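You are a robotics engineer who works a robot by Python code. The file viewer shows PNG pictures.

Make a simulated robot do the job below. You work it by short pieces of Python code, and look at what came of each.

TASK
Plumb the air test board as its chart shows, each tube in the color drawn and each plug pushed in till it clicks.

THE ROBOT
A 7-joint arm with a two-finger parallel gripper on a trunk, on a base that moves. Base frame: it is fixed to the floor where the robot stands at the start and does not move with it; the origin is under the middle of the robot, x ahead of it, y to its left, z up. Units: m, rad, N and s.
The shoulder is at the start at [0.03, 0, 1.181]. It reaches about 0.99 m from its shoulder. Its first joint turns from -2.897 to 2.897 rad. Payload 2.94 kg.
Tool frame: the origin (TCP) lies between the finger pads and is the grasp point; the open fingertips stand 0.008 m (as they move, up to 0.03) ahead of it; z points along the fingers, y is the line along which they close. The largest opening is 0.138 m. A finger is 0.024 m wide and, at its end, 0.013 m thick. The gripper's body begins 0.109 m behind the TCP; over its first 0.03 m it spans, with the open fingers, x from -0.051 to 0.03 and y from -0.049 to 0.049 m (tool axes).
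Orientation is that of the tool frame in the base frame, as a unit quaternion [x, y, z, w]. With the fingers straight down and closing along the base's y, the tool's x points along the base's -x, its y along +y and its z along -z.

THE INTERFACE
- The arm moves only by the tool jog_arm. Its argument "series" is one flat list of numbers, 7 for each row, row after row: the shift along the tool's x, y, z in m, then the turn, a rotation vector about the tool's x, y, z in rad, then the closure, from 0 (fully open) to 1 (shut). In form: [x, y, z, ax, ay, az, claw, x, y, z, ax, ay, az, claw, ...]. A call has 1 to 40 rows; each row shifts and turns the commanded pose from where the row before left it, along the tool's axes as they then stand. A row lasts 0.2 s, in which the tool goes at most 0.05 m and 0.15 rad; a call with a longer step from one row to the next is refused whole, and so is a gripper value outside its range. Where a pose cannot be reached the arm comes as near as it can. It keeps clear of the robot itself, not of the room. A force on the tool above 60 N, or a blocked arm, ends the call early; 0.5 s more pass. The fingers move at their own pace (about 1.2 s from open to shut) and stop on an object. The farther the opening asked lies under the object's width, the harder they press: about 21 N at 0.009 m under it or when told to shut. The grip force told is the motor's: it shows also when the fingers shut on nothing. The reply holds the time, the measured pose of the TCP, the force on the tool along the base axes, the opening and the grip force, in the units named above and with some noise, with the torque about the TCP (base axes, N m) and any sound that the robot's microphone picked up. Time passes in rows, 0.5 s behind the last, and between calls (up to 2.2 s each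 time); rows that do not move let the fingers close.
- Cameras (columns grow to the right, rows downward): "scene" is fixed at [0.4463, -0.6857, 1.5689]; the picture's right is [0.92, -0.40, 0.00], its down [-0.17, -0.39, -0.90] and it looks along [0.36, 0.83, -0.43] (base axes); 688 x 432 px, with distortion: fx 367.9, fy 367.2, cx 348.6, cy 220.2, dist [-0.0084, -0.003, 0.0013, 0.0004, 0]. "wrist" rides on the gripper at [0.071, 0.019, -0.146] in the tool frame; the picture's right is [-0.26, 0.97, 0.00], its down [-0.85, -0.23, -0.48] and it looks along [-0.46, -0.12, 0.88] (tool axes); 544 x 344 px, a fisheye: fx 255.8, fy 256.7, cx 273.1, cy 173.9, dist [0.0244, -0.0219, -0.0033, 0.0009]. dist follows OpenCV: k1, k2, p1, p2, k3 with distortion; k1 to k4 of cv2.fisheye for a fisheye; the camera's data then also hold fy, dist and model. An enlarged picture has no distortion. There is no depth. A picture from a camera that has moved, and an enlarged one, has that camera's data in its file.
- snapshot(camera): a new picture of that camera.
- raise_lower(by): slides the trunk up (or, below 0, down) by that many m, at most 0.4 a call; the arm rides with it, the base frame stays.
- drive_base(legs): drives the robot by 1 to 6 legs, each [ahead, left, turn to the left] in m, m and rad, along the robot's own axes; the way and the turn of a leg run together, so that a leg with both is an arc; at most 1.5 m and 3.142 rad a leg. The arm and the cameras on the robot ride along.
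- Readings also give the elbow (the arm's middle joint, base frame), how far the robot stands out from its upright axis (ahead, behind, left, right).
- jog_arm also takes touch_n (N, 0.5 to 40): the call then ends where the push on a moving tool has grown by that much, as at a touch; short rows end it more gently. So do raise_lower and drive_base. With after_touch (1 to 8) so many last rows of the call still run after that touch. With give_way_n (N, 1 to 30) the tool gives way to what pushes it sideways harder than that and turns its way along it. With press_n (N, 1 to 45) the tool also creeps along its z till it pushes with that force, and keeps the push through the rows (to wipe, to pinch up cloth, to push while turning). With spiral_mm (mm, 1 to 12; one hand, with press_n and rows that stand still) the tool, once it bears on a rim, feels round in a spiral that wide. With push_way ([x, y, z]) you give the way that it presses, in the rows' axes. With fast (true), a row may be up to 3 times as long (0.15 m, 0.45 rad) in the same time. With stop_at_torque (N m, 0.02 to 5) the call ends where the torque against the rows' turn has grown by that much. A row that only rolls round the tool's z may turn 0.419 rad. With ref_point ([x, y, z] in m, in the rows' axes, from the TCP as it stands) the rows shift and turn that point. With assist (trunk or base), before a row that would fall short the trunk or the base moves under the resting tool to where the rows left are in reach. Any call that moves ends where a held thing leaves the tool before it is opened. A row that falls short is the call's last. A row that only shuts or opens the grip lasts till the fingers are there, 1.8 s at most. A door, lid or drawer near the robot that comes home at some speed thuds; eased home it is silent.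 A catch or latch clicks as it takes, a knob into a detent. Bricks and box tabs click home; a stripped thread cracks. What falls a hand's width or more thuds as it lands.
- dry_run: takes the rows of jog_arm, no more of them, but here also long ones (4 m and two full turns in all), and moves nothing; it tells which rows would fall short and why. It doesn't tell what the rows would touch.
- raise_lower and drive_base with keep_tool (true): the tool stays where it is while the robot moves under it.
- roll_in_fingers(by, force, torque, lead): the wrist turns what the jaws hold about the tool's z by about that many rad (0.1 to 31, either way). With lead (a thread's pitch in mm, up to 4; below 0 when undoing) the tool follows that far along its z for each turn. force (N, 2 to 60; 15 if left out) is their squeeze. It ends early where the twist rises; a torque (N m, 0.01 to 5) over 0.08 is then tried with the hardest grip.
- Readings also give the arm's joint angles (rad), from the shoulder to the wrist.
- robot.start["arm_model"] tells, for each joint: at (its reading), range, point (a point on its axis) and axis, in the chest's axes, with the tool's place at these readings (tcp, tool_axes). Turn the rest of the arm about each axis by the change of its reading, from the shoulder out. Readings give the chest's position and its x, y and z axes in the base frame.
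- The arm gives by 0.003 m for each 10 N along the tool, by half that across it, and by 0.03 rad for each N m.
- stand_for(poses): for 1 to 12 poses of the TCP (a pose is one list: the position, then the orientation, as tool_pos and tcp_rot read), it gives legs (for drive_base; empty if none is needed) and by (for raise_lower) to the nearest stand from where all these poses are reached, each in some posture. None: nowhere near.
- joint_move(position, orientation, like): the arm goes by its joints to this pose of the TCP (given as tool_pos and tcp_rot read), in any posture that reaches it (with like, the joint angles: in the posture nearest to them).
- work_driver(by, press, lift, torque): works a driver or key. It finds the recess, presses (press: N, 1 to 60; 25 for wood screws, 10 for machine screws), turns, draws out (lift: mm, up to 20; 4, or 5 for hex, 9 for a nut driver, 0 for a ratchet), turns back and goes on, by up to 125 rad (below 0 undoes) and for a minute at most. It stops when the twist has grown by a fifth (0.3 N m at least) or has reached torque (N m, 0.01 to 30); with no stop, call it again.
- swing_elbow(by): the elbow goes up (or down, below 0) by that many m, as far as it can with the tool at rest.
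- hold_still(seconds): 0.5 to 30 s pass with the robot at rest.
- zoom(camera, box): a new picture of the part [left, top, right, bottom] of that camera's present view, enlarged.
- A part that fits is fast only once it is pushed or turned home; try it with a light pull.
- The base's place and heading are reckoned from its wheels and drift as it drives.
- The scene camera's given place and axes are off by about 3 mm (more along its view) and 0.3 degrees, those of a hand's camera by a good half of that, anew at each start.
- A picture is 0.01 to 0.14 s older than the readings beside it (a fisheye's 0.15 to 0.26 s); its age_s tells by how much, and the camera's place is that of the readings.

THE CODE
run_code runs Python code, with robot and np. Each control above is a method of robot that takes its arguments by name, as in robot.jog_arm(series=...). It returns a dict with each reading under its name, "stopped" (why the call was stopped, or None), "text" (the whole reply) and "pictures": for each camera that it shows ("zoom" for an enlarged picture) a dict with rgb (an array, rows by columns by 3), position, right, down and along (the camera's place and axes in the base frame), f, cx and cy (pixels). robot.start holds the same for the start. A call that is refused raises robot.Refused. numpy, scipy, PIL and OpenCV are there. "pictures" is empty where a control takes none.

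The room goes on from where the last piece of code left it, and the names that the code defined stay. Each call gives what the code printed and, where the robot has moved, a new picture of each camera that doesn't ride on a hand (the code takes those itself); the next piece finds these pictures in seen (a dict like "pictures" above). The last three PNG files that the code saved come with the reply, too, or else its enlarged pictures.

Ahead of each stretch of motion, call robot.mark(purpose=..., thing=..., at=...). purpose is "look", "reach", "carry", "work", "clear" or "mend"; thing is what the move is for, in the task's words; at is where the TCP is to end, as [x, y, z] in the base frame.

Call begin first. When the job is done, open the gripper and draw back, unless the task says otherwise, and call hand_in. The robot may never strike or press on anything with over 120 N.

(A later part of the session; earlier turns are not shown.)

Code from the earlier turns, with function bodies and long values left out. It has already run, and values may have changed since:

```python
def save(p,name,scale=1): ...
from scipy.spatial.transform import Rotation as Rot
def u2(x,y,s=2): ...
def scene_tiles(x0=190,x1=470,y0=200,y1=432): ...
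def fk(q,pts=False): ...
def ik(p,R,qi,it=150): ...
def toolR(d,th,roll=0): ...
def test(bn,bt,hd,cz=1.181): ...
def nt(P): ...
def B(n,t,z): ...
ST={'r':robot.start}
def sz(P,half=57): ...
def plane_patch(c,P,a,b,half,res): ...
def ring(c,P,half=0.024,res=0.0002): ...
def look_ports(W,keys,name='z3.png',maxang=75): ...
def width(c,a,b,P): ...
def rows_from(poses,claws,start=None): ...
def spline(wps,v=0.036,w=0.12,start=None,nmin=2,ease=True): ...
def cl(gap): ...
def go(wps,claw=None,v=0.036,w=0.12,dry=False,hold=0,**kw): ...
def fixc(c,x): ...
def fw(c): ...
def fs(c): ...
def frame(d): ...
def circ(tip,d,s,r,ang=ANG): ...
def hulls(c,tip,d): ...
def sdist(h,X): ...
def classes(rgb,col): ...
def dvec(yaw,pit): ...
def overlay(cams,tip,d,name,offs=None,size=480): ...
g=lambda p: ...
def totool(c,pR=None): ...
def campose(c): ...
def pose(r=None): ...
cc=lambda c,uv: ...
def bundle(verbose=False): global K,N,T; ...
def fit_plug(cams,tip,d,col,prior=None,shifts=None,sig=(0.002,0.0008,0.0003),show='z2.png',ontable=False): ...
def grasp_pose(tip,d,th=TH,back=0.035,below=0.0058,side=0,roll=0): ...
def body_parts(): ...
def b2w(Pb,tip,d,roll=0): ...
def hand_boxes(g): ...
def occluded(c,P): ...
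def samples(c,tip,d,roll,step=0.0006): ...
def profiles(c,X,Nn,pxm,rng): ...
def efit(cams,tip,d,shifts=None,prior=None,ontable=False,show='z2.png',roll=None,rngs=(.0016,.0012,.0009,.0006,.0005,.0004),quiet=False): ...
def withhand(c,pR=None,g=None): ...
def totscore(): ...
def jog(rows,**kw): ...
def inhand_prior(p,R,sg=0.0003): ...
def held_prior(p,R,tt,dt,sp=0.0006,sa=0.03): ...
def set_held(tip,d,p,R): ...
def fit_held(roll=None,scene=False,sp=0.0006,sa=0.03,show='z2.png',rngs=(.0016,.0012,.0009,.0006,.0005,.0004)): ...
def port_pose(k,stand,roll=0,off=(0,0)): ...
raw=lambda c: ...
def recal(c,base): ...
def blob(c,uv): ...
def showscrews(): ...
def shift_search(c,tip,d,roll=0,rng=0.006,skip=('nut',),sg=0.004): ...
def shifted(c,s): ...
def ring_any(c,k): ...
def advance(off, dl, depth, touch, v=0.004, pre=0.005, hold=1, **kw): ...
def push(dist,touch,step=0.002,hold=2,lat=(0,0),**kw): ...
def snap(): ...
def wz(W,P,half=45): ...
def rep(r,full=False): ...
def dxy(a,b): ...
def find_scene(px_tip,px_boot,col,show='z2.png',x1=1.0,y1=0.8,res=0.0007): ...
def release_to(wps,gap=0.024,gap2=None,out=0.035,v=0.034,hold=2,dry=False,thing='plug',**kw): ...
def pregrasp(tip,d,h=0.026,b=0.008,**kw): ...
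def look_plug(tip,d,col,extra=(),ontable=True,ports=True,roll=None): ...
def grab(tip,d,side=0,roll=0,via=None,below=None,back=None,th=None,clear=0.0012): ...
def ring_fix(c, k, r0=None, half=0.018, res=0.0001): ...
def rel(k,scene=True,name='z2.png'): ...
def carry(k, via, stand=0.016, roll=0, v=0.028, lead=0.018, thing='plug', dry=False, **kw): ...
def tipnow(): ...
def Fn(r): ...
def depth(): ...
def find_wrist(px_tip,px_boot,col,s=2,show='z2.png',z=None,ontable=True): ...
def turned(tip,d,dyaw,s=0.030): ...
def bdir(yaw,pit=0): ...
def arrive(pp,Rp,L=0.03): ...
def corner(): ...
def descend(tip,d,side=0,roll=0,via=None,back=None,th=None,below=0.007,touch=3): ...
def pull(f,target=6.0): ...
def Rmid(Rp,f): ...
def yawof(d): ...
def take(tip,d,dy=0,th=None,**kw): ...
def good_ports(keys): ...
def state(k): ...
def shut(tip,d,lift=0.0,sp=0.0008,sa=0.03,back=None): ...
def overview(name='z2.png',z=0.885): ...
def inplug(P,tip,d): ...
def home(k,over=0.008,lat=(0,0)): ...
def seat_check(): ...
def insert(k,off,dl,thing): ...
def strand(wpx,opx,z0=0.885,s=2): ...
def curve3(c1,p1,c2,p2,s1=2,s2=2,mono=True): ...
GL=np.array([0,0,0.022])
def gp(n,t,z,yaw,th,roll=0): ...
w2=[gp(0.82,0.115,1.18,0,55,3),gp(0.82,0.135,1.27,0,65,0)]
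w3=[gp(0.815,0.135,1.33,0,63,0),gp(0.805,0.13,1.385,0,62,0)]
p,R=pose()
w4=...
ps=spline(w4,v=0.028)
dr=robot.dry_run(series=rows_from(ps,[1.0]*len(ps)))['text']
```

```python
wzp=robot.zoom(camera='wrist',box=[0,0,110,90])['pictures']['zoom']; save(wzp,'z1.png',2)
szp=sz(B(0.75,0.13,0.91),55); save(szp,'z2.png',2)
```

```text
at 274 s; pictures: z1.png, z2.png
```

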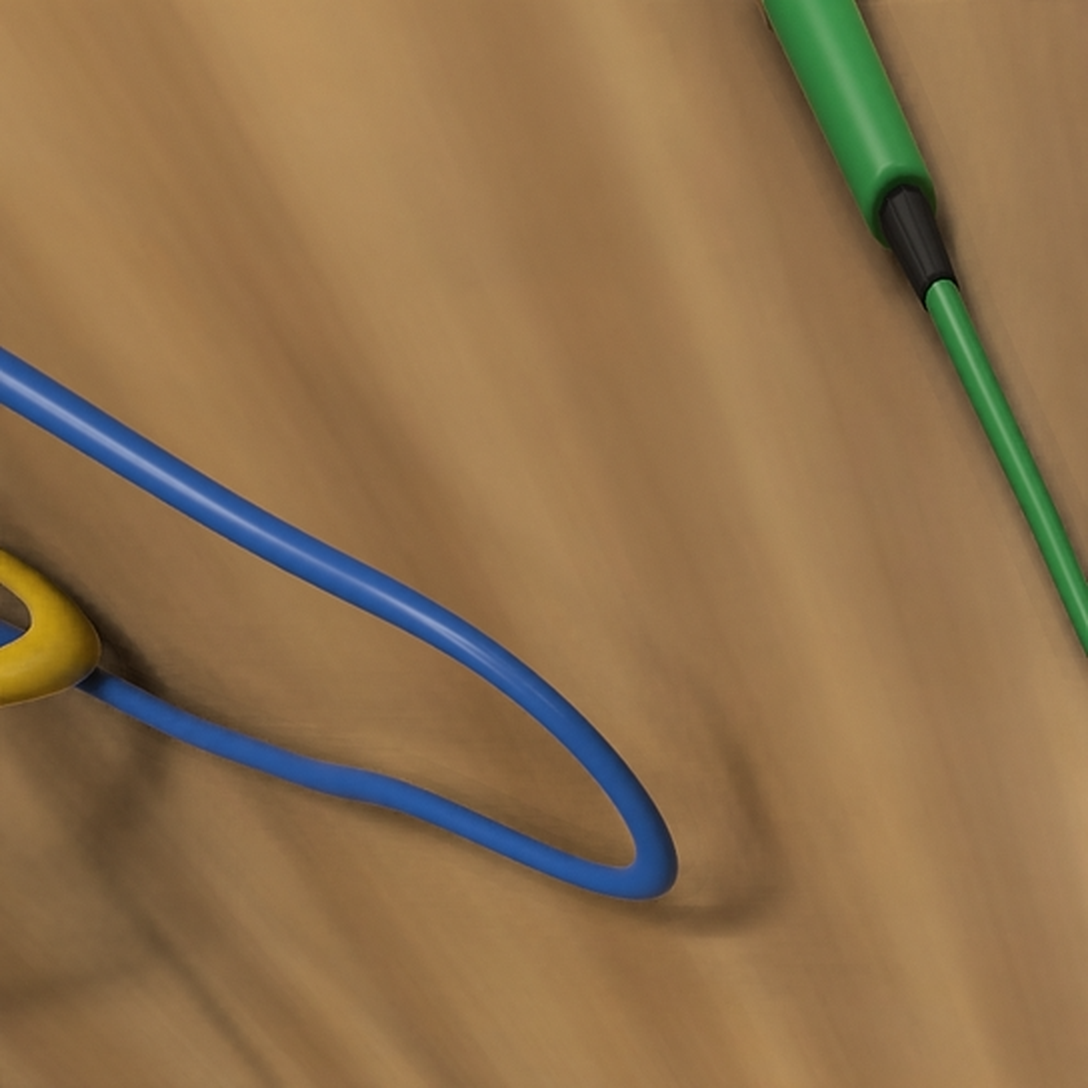

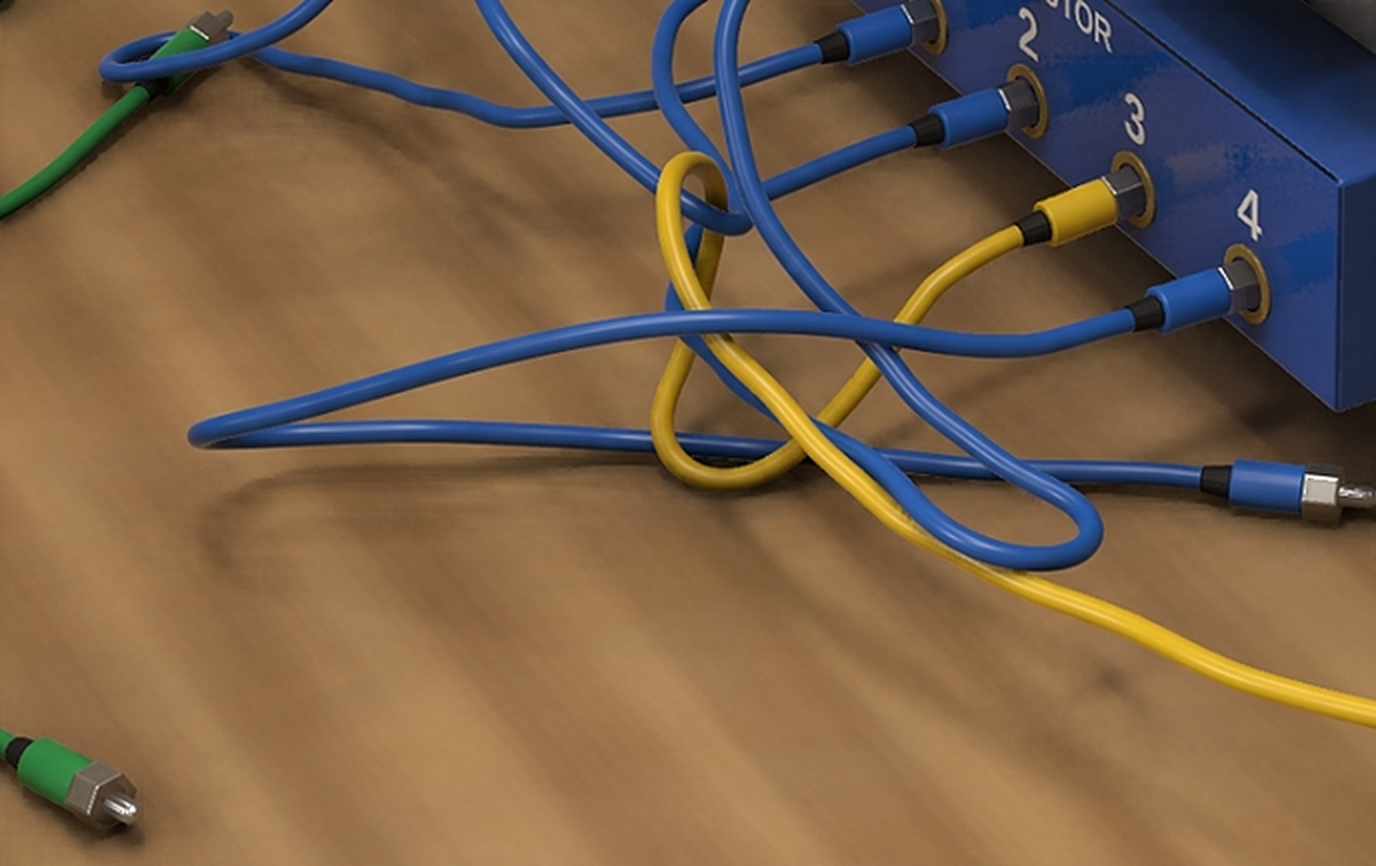

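```python
cw,cs_=fw(wzp),fs(szp)
print('lower'); L=curve3(cw,[(110,692),(220,745),(350,783),(450,815),(560,865),(630,882)],cs_,[(700,445),(600,438),(500,433),(400,430),(300,434),(220,440),(198,437)])
print('upper'); U=curve3(cw,[(10,380),(150,465),(300,552),(450,637),(560,725),(630,800),(657,860)],cs_,[(900,335),(760,320),(640,326),(520,346),(400,378),(300,405),(220,424),(198,436)])
```

```text
lower
(110, 692) [0.773 0.18  0.881] 0.2
(220, 745) [0.757 0.19  0.883] 0.0
(350, 783) [0.727 0.2   0.89 ] 0.0
(450, 815) [0.707 0.208 0.894] 0.1
(560, 865) [0.69  0.218 0.893] 0.1
(630, 882) [0.675 0.222 0.895] 0.1
upper
(10, 380) [0.683 0.174 0.935] 0.1
(150, 465) [0.676 0.179 0.932] 0.2
(300, 552) [0.668 0.186 0.927] 0.0
(450, 637) [0.658 0.194 0.923] 0.2
(560, 725) [0.653 0.204 0.917] 0.1
(630, 800) [0.654 0.213 0.911] 0.0
(657, 860) [0.658 0.221 0.906] 2.3
at 274 s; pictures: none, as the robot has not moved
```

```python
GL=np.array([0,0,0.0235])
Pb=(0.707,0.208,0.894); pg,Rg=gp(*Pb,-8,12,12); pp=pg-Rg[:,2]*0.05
robot.mark(purpose='mend',thing='blue tube from distributor 4, lying under other tubes',at=[float(a) for a in pg])
wps=[gp(0.53,0.27,0.975,75,5,0),gp(0.555,0.185,0.99,30,10,5),gp(0.64,0.175,0.99,-3,12,11),(pp-Rg[:,2]*0.02,Rg),(pp,Rg)]
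r=release_to(wps,gap=0.016,gap2=0.019,out=0.04,v=0.03)
save(ST['W'],'z1.png',2); wz2=wz(ST['W'],B(*Pb),60); save(wz2,'z2.png',2); sz2=sz(B(*Pb),40); save(sz2,'z3.png',2)
```

```text
t 279.7 nt [0.6885 0.1927 0.963 ] dr [0.4 1.5 0.9] F [-0.1 -0.3 -0.3] gap 0.0186 gf 0.1 q [ 0.42  0.39  0.47  1.87  0.06  0.71 -0.03] elb [0.32 0.15 1.4 ]
at 280 s; pictures: scene, z1.png, z2.png, z3.png
```

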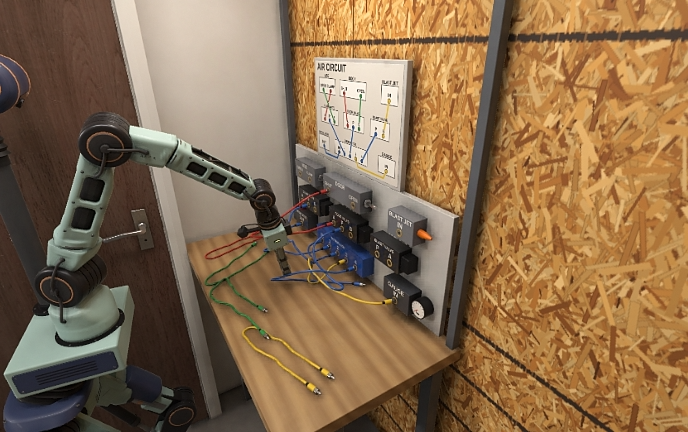

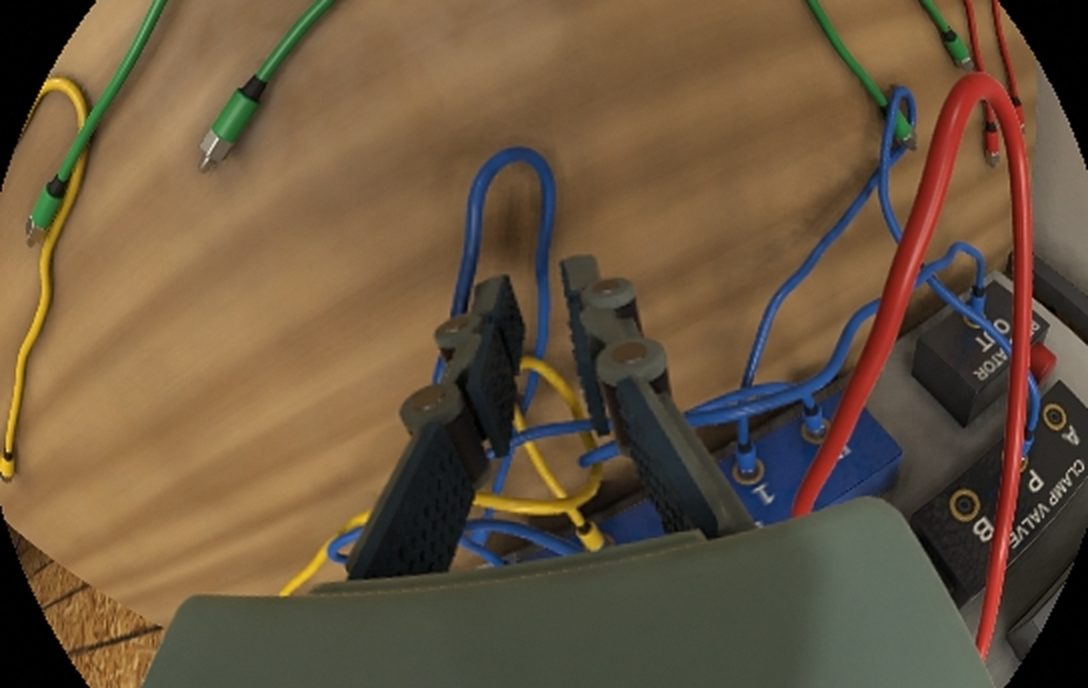

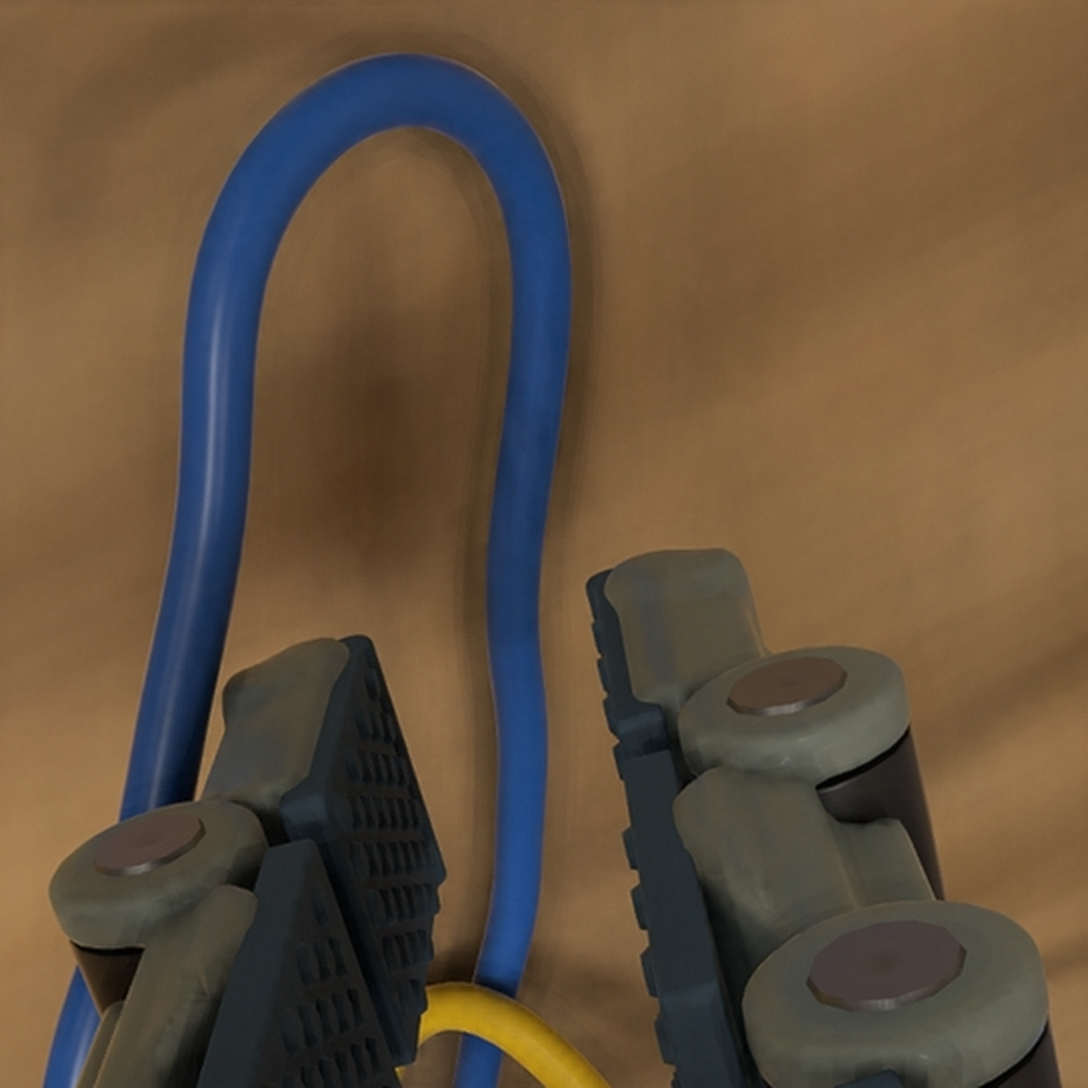

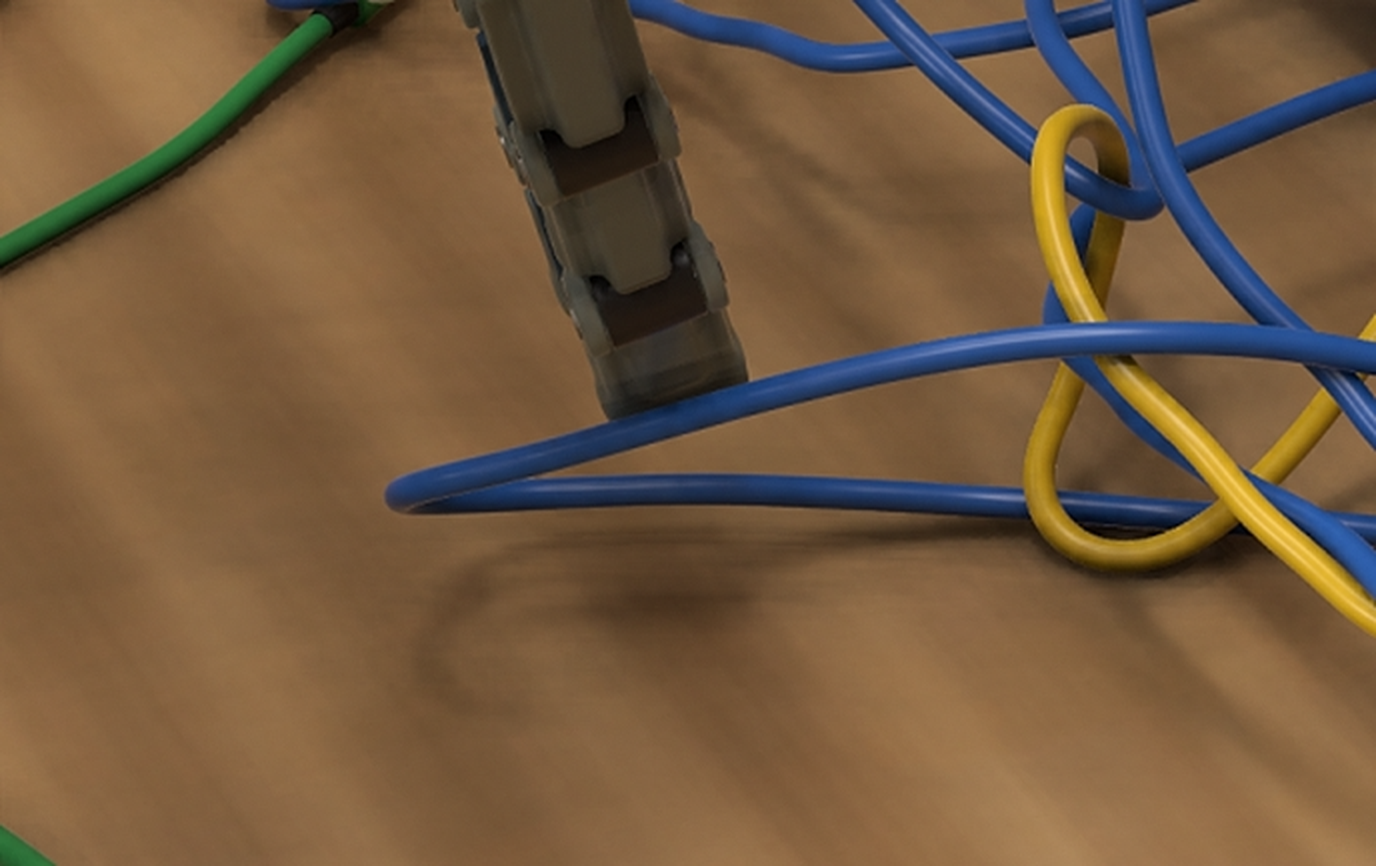

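```python
cw,cs_=fw(wz2),fs(sz2); p,R=pose()
L=curve3(cw,[(540,220),(535,380),(516,550),(520,720),(515,880),(497,970)],cs_,[(410,503),(500,494),(600,491),(700,489),(800,492),(900,497),(1020,502),(1100,507)])
for a in L: print(((B(*a)-p)@R*1000).round(0))
U=curve3(cw,[(235,250),(218,400),(205,560),(175,720),(157,800)],cs_,[(400,492),(500,465),(600,440),(700,410),(800,382),(900,358),(1000,343)])
for a in U: print(((B(*a)-p)@R*1000).round(0))
```

```text
(540, 220) [0.671 0.222 0.897] 0.1
(535, 380) [0.686 0.215 0.896] 0.1
(516, 550) [0.702 0.206 0.896] 0.0
(520, 720) [0.724 0.199 0.892] 0.0
(515, 880) [0.747 0.189 0.887] 0.0
(497, 970) [0.759 0.182 0.886] 0.1
[36. 12. 64.]
[20.  8. 67.]
[ 3.  1. 70.]
[-18.  -4.  78.]
[-42. -11.  86.]
[-54. -17.  88.]
(235, 250) [0.651 0.196 0.922] 0.0
(218, 400) [0.659 0.189 0.926] 0.1
(205, 560) [0.669 0.182 0.93 ] 0.1
(175, 720) [0.679 0.173 0.935] 0.1
(157, 800) [0.683 0.169 0.938] 0.1
[ 45. -11.  31.]
[ 35. -15.  28.]
[ 23. -20.  25.]
[ 12. -26.  21.]
[  6. -29.  18.]
at 280 s; pictures: none, as the robot has not moved
```

```python
p,R=pose(); R2=R@Rot.from_rotvec([0,0,np.radians(6)]).as_matrix()
r=go([(p+R@[0,0.002,0.025],R2),(p+R@[0,0.001,0.0485],R2)],v=0.007,touch_n=4)
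r=jog([[0,0,0,0,0,0,1.0]])
w5=[gp(0.668,0.196,0.922,-10,8,12),gp(0.632,0.158,0.995,0,-5,8),gp(0.635,0.115,1.07,8,-17,3),gp(0.65,0.085,1.115,8,-20,0)]
ps=spline(w5,v=0.014); dr=robot.dry_run(series=rows_from(ps,[1.0]*len(ps)))['text']; print(dr)
if 0.004<r['finger_gap']<0.007 and 'every row is in reach' in dr:
    r=go(w5,v=0.014,hold=2)
    overview('z3.png'); save(ST['W'],'z1.png',2); save(sz(B(0.74,0.1,0.99),80),'z2.png',2)
```

```text
t 282.4 nt [0.7003 0.2021 0.9179] dr [-0.9  0.3  1.1] F [ 0.3 -0.1 -0.7] gap 0.0186 gf 0.1 q [0.34 0.48 0.42 1.87 0.04 0.61 0.1 ] elb [0.35 0.15 1.39]
t 283.0 nt [0.7003 0.202  0.918 ] dr [-1.   0.3  1.1] F [0.1 0.4 0. ] gap 0.0056 gf 21.1 q [0.34 0.48 0.42 1.87 0.04 0.61 0.1 ] elb [0.35 0.15 1.39]
every row is in reach
t 287.9 nt [0.6595 0.0877 1.1385] dr [-0.7  0.3 -0.4] F [ 1.3  0.5 -1.3] gap 0.0056 gf 21.0 q [ 0.25  0.65  0.37  0.93 -0.31  1.94 -0.26] elb [0.4  0.14 1.35]
at 289 s; pictures: scene, z3.png, z1.png, z2.png
```

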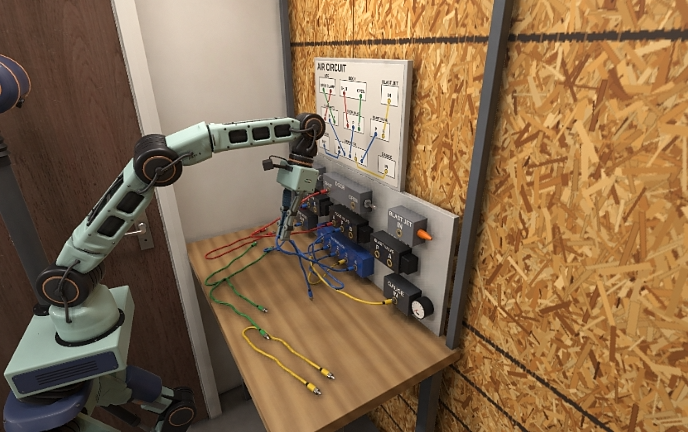

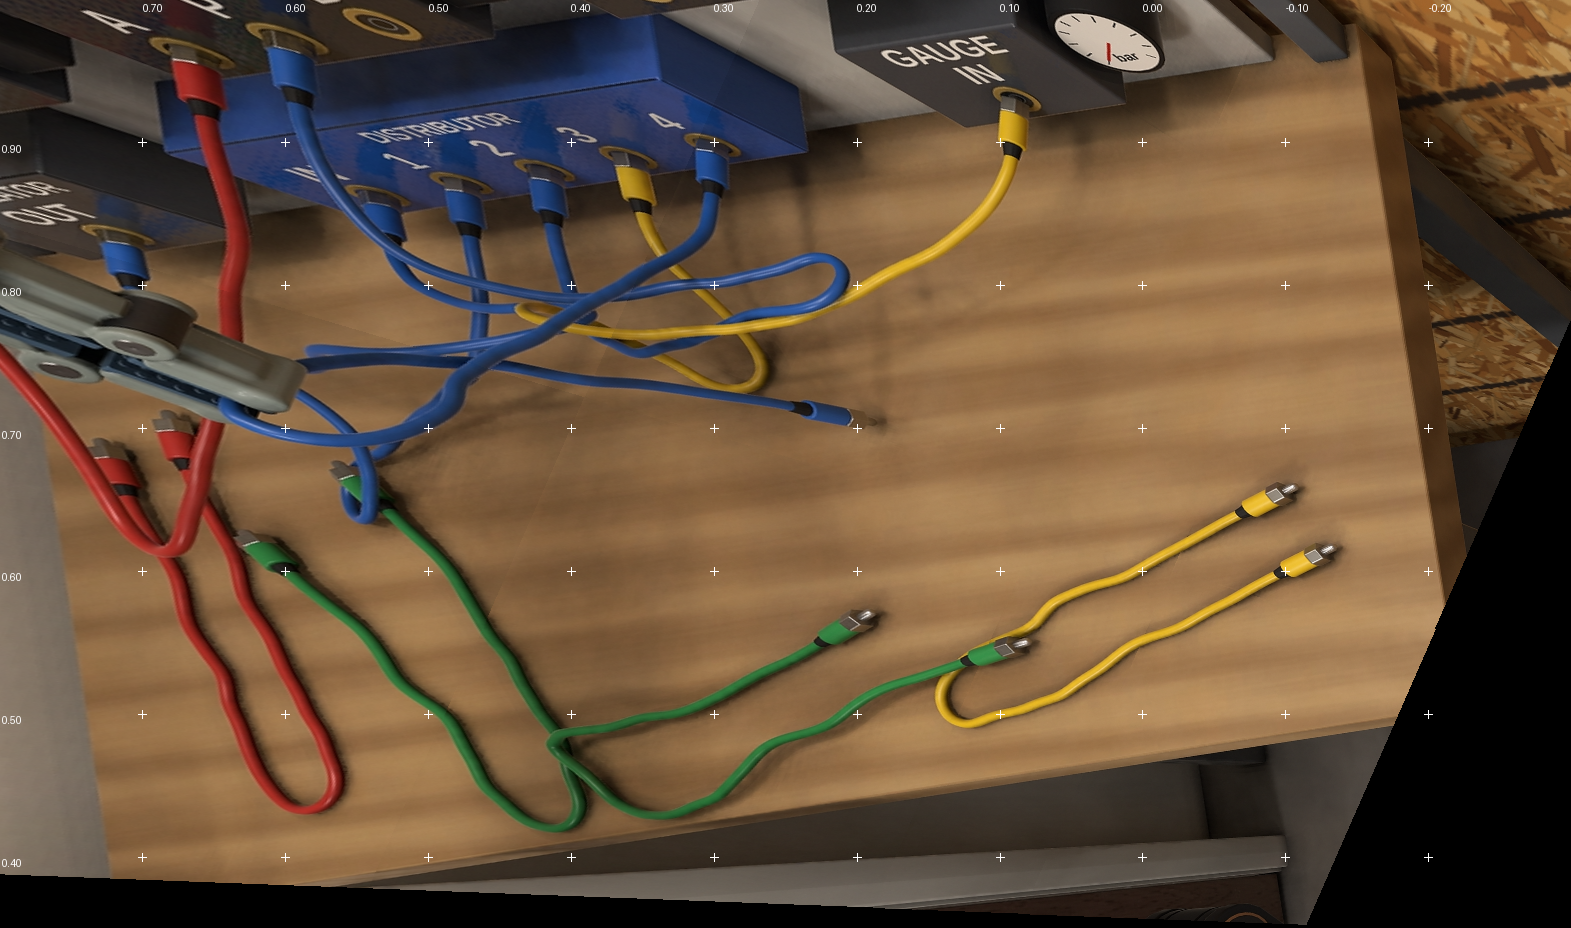

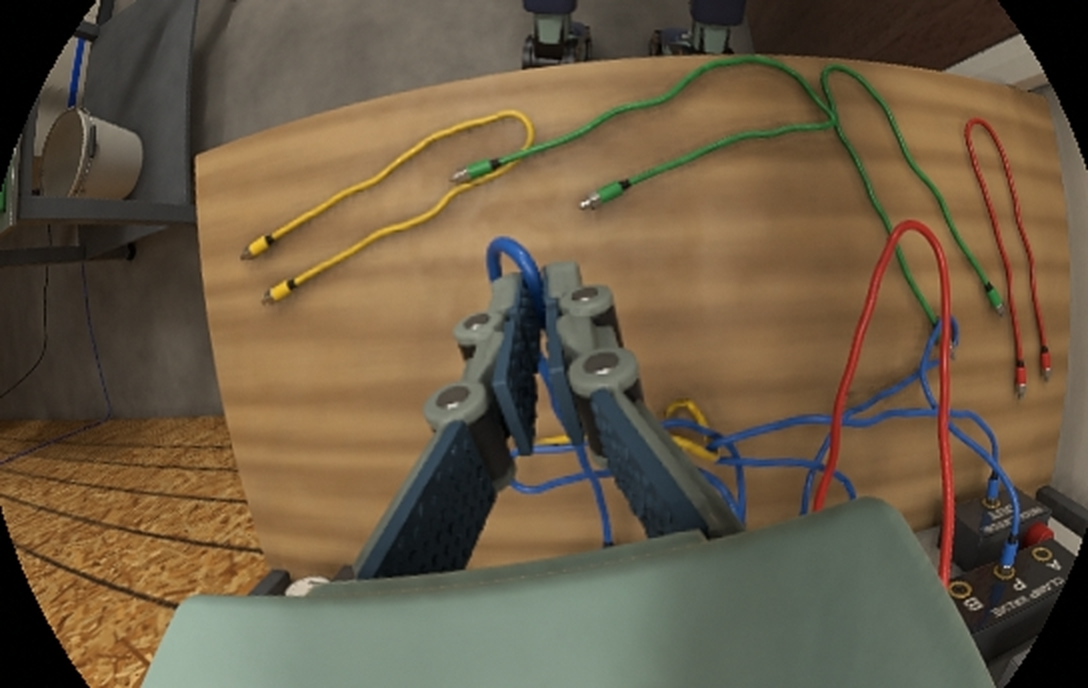

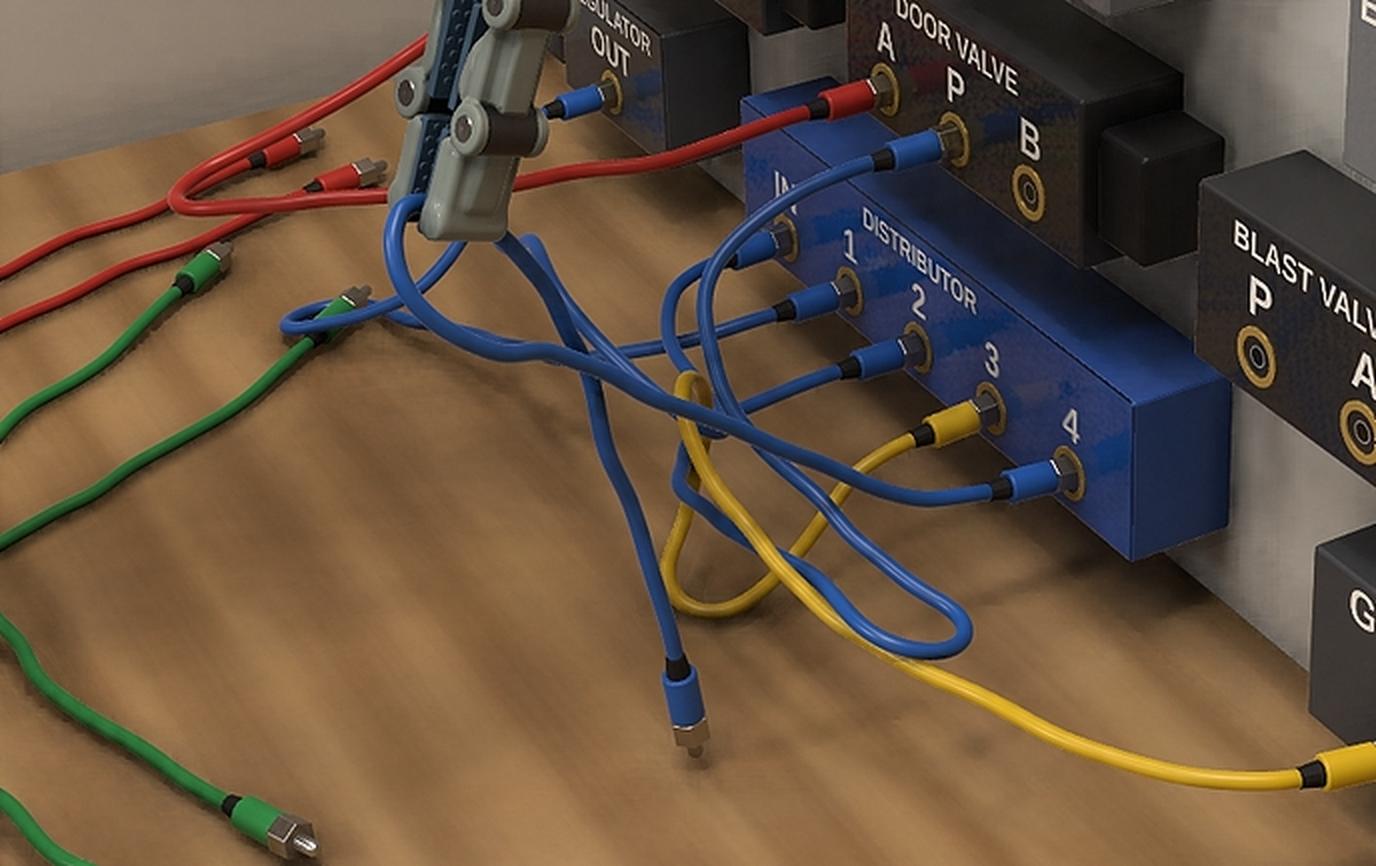

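```python
w6=[gp(0.672,0.01,1.118,0,-17,0),gp(0.682,-0.04,1.095,-15,-12,0),gp(0.665,0.0,1.03,-28,0,0),gp(0.64,0.07,0.955,-33,10,0),gp(0.625,0.115,0.905,-35,12,0)]
ps=spline(w6,v=0.022); dr=robot.dry_run(series=rows_from(ps,[1.0]*len(ps)))['text']; print(dr)
if 'every row is in reach' in dr:
    robot.mark(purpose='mend',thing='blue plug, laid down free',at=[float(a) for a in w6[-1][0]])
    r=go(w6,v=0.022,hold=1)
    overview('z3.png'); save(ST['W'],'z1.png',2); save(sz(B(0.70,0.03,0.91),80),'z2.png',2)
```

```text
every row is in reach
t 293.4 nt [0.6206 0.1181 0.9273] dr [ 1.3 -0.9 -0.6] F [ 0.1 -0.5 -0.5] gap 0.0056 gf 20.6 q [-0.12  0.29 -0.18  2.08 -0.06  0.59  0.46] elb [0.31 0.22 1.42]
at 293 s; pictures: scene, z3.png, z1.png, z2.png
```

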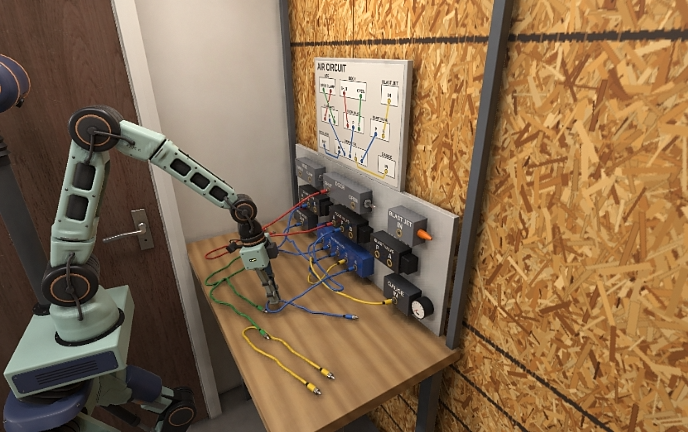

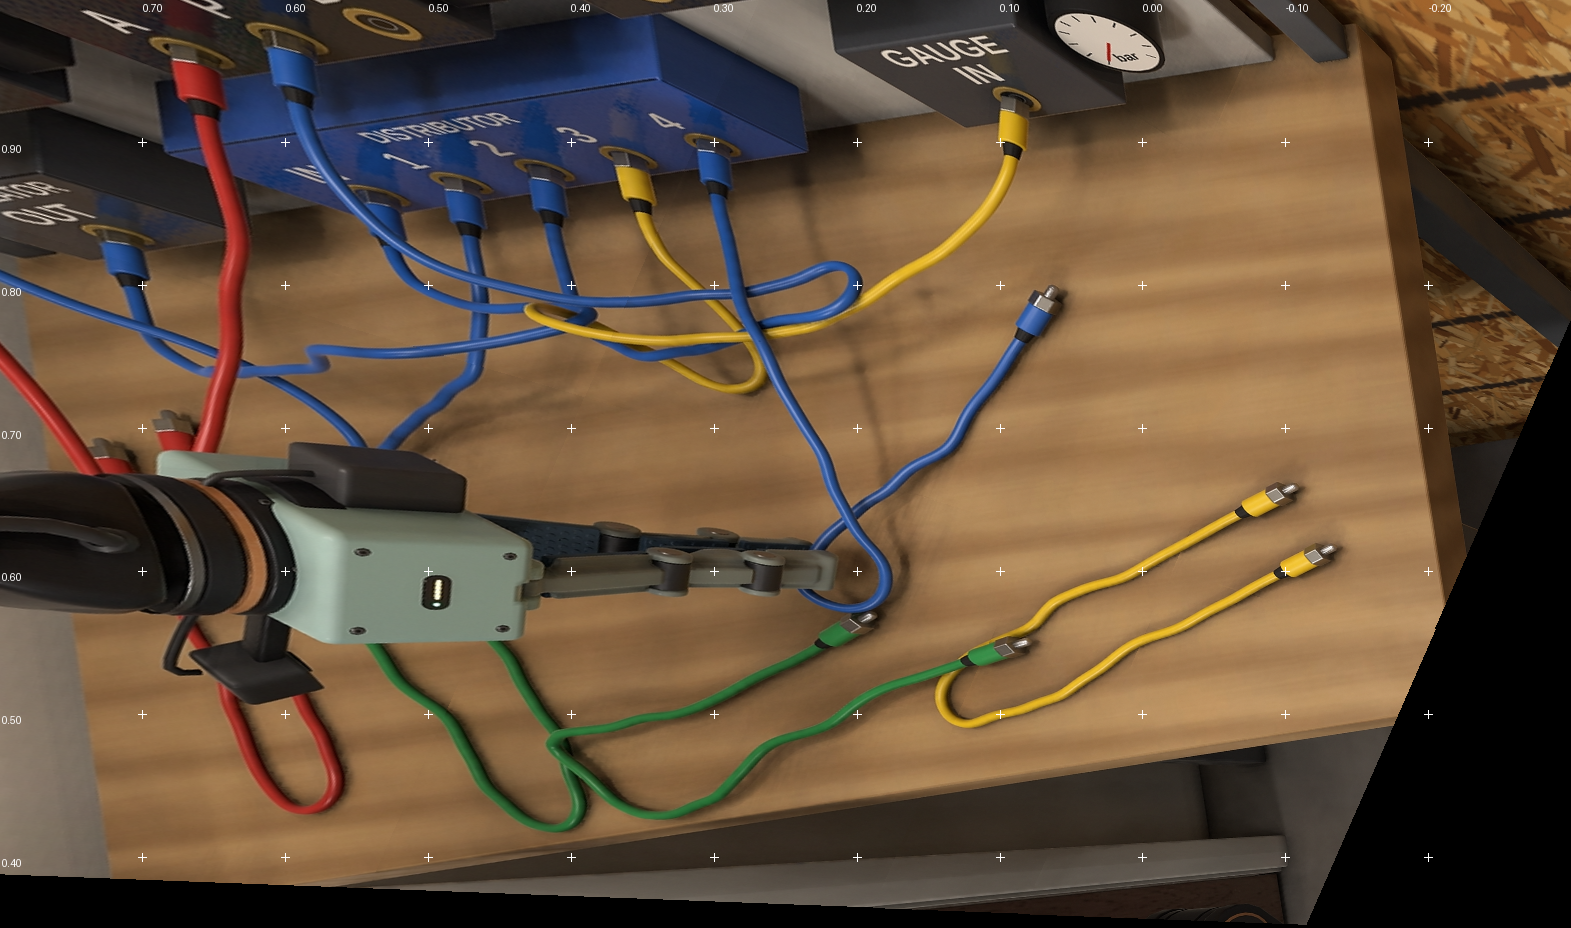

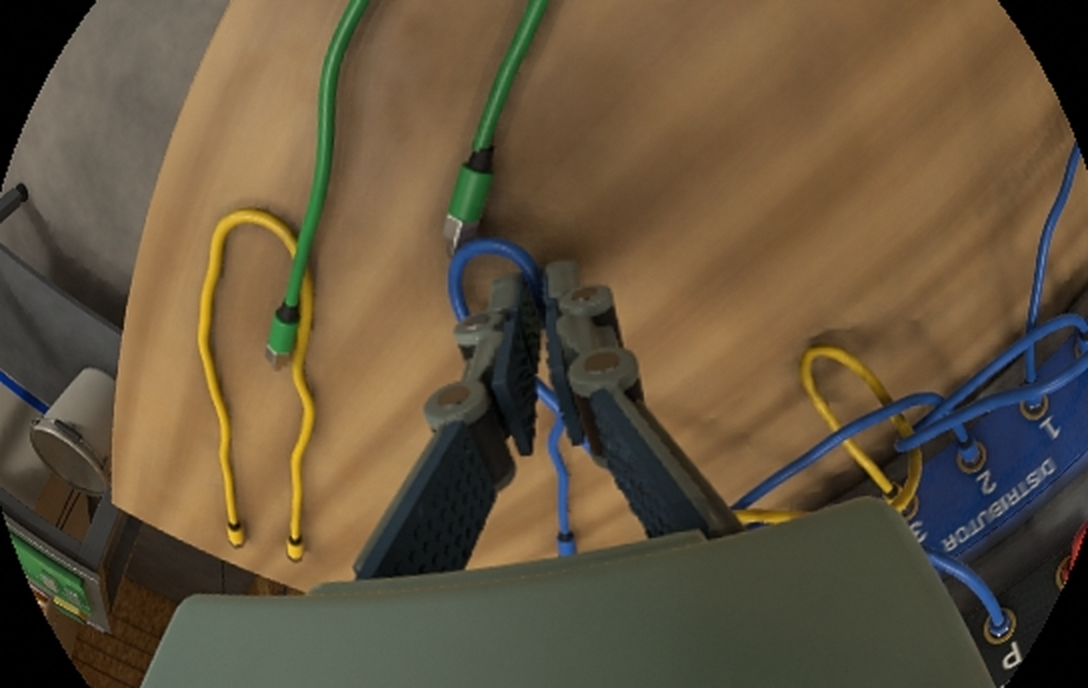

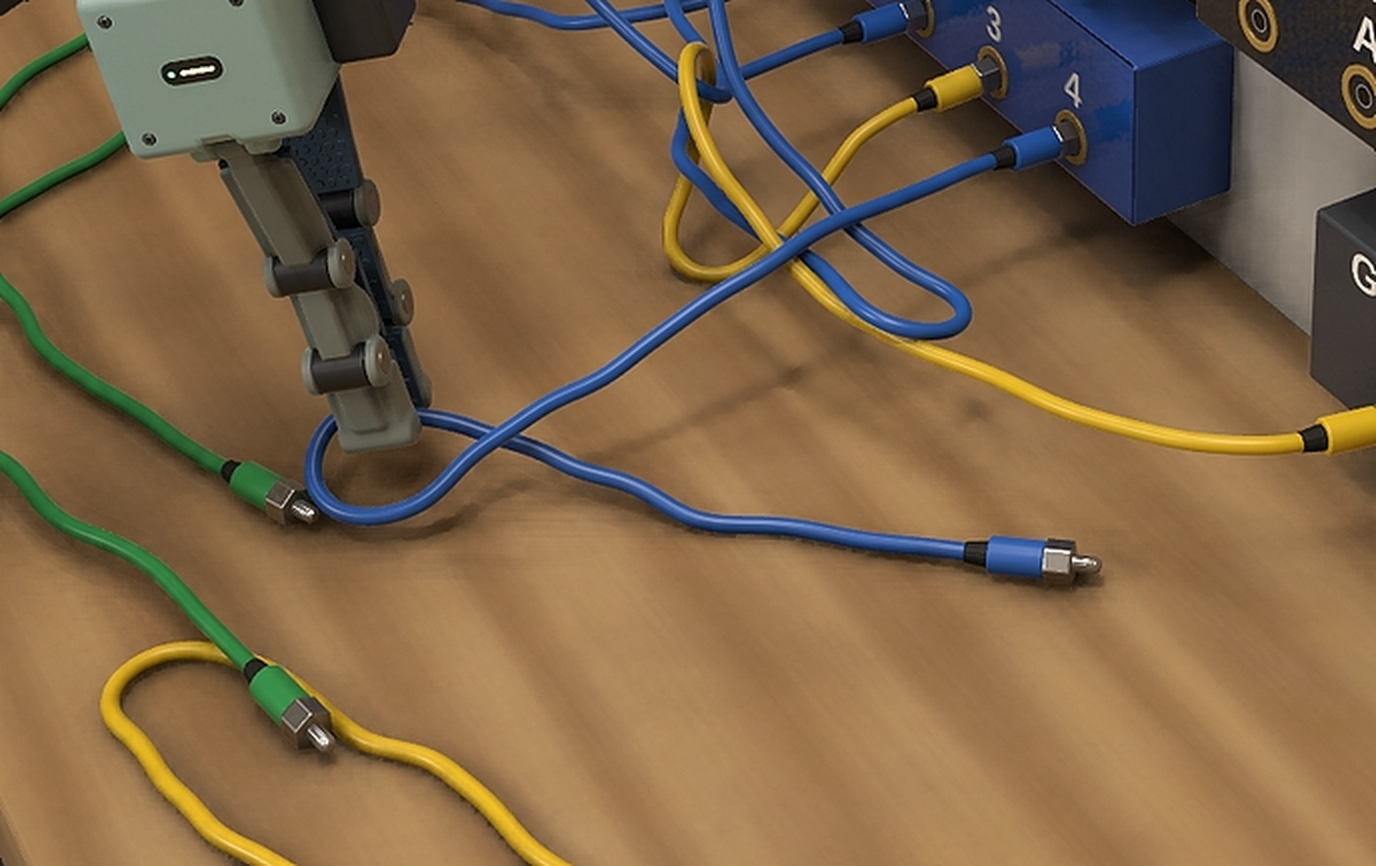

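```python
tip,d,cam=find_scene((1053,287),(1020,342),'b',show=None)
th=np.radians(26); dy=0
tv,dv=turned(tip,d,dy); pp,Rp,pg=pregrasp(tv,dv,th=th,b=0.011)
robot.mark(purpose='mend',thing='loose plug of the blue tube from distributor 4',at=[float(a) for a in pg])
r=release_to([(B(0.675,0.05,1.0),Rmid(Rp,0.5))]+arrive(pp,Rp,0.025),gap=0.015,gap2=0.024,out=0.05,v=0.028)
if r is not None:
    overview('z3.png')
    tip,d=look_plug(tip,d,'b',[])
```

```text
tip [0.8006 0.06   0.8852] nt [ 0.8006 -0.0595  0.8852] yaw(board) -39.9 pitch -1.4 low 0.8790 sd [0.7 1.1 0.8] [3.  1.7] ex [ 0.    0.   -0.21] cost 3
tip nt [ 0.8    -0.0588  0.8851] yaw -41.1 pitch -0.1 roll 48 low 0.8789 sd [0.4 0.8 0.7] [1.5 1.2] sh [0. 0.] score 204/291
t 297.1 nt [ 0.7624 -0.0251  0.9352] dr [ 1.3  0.6 -1.6] F [-0.1 -0.  -0.2] gap 0.0235 gf 0.0 q [ 0.    0.6  -0.26  1.63 -0.03  0.51  0.4 ] elb [0.4  0.18 1.36]
tip [0.8092 0.0537 0.8851] nt [ 0.8082 -0.067   0.8851] yaw(board) -48.8 pitch -2.0 low 0.8789 sd [1.3 1.1 1.2] [1.1 2.7] ex [-0.   -0.   -0.28] cost 2
tip nt [ 0.8086 -0.0673  0.8865] yaw -48.9 pitch 1.9 roll 35 low 0.8790 sd [0.5 0.4 0.5] [0.4 0.5] sh [-0. -0.] score 151/175
at 297 s; pictures: scene, z3.png, z1.png, z2.png
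```

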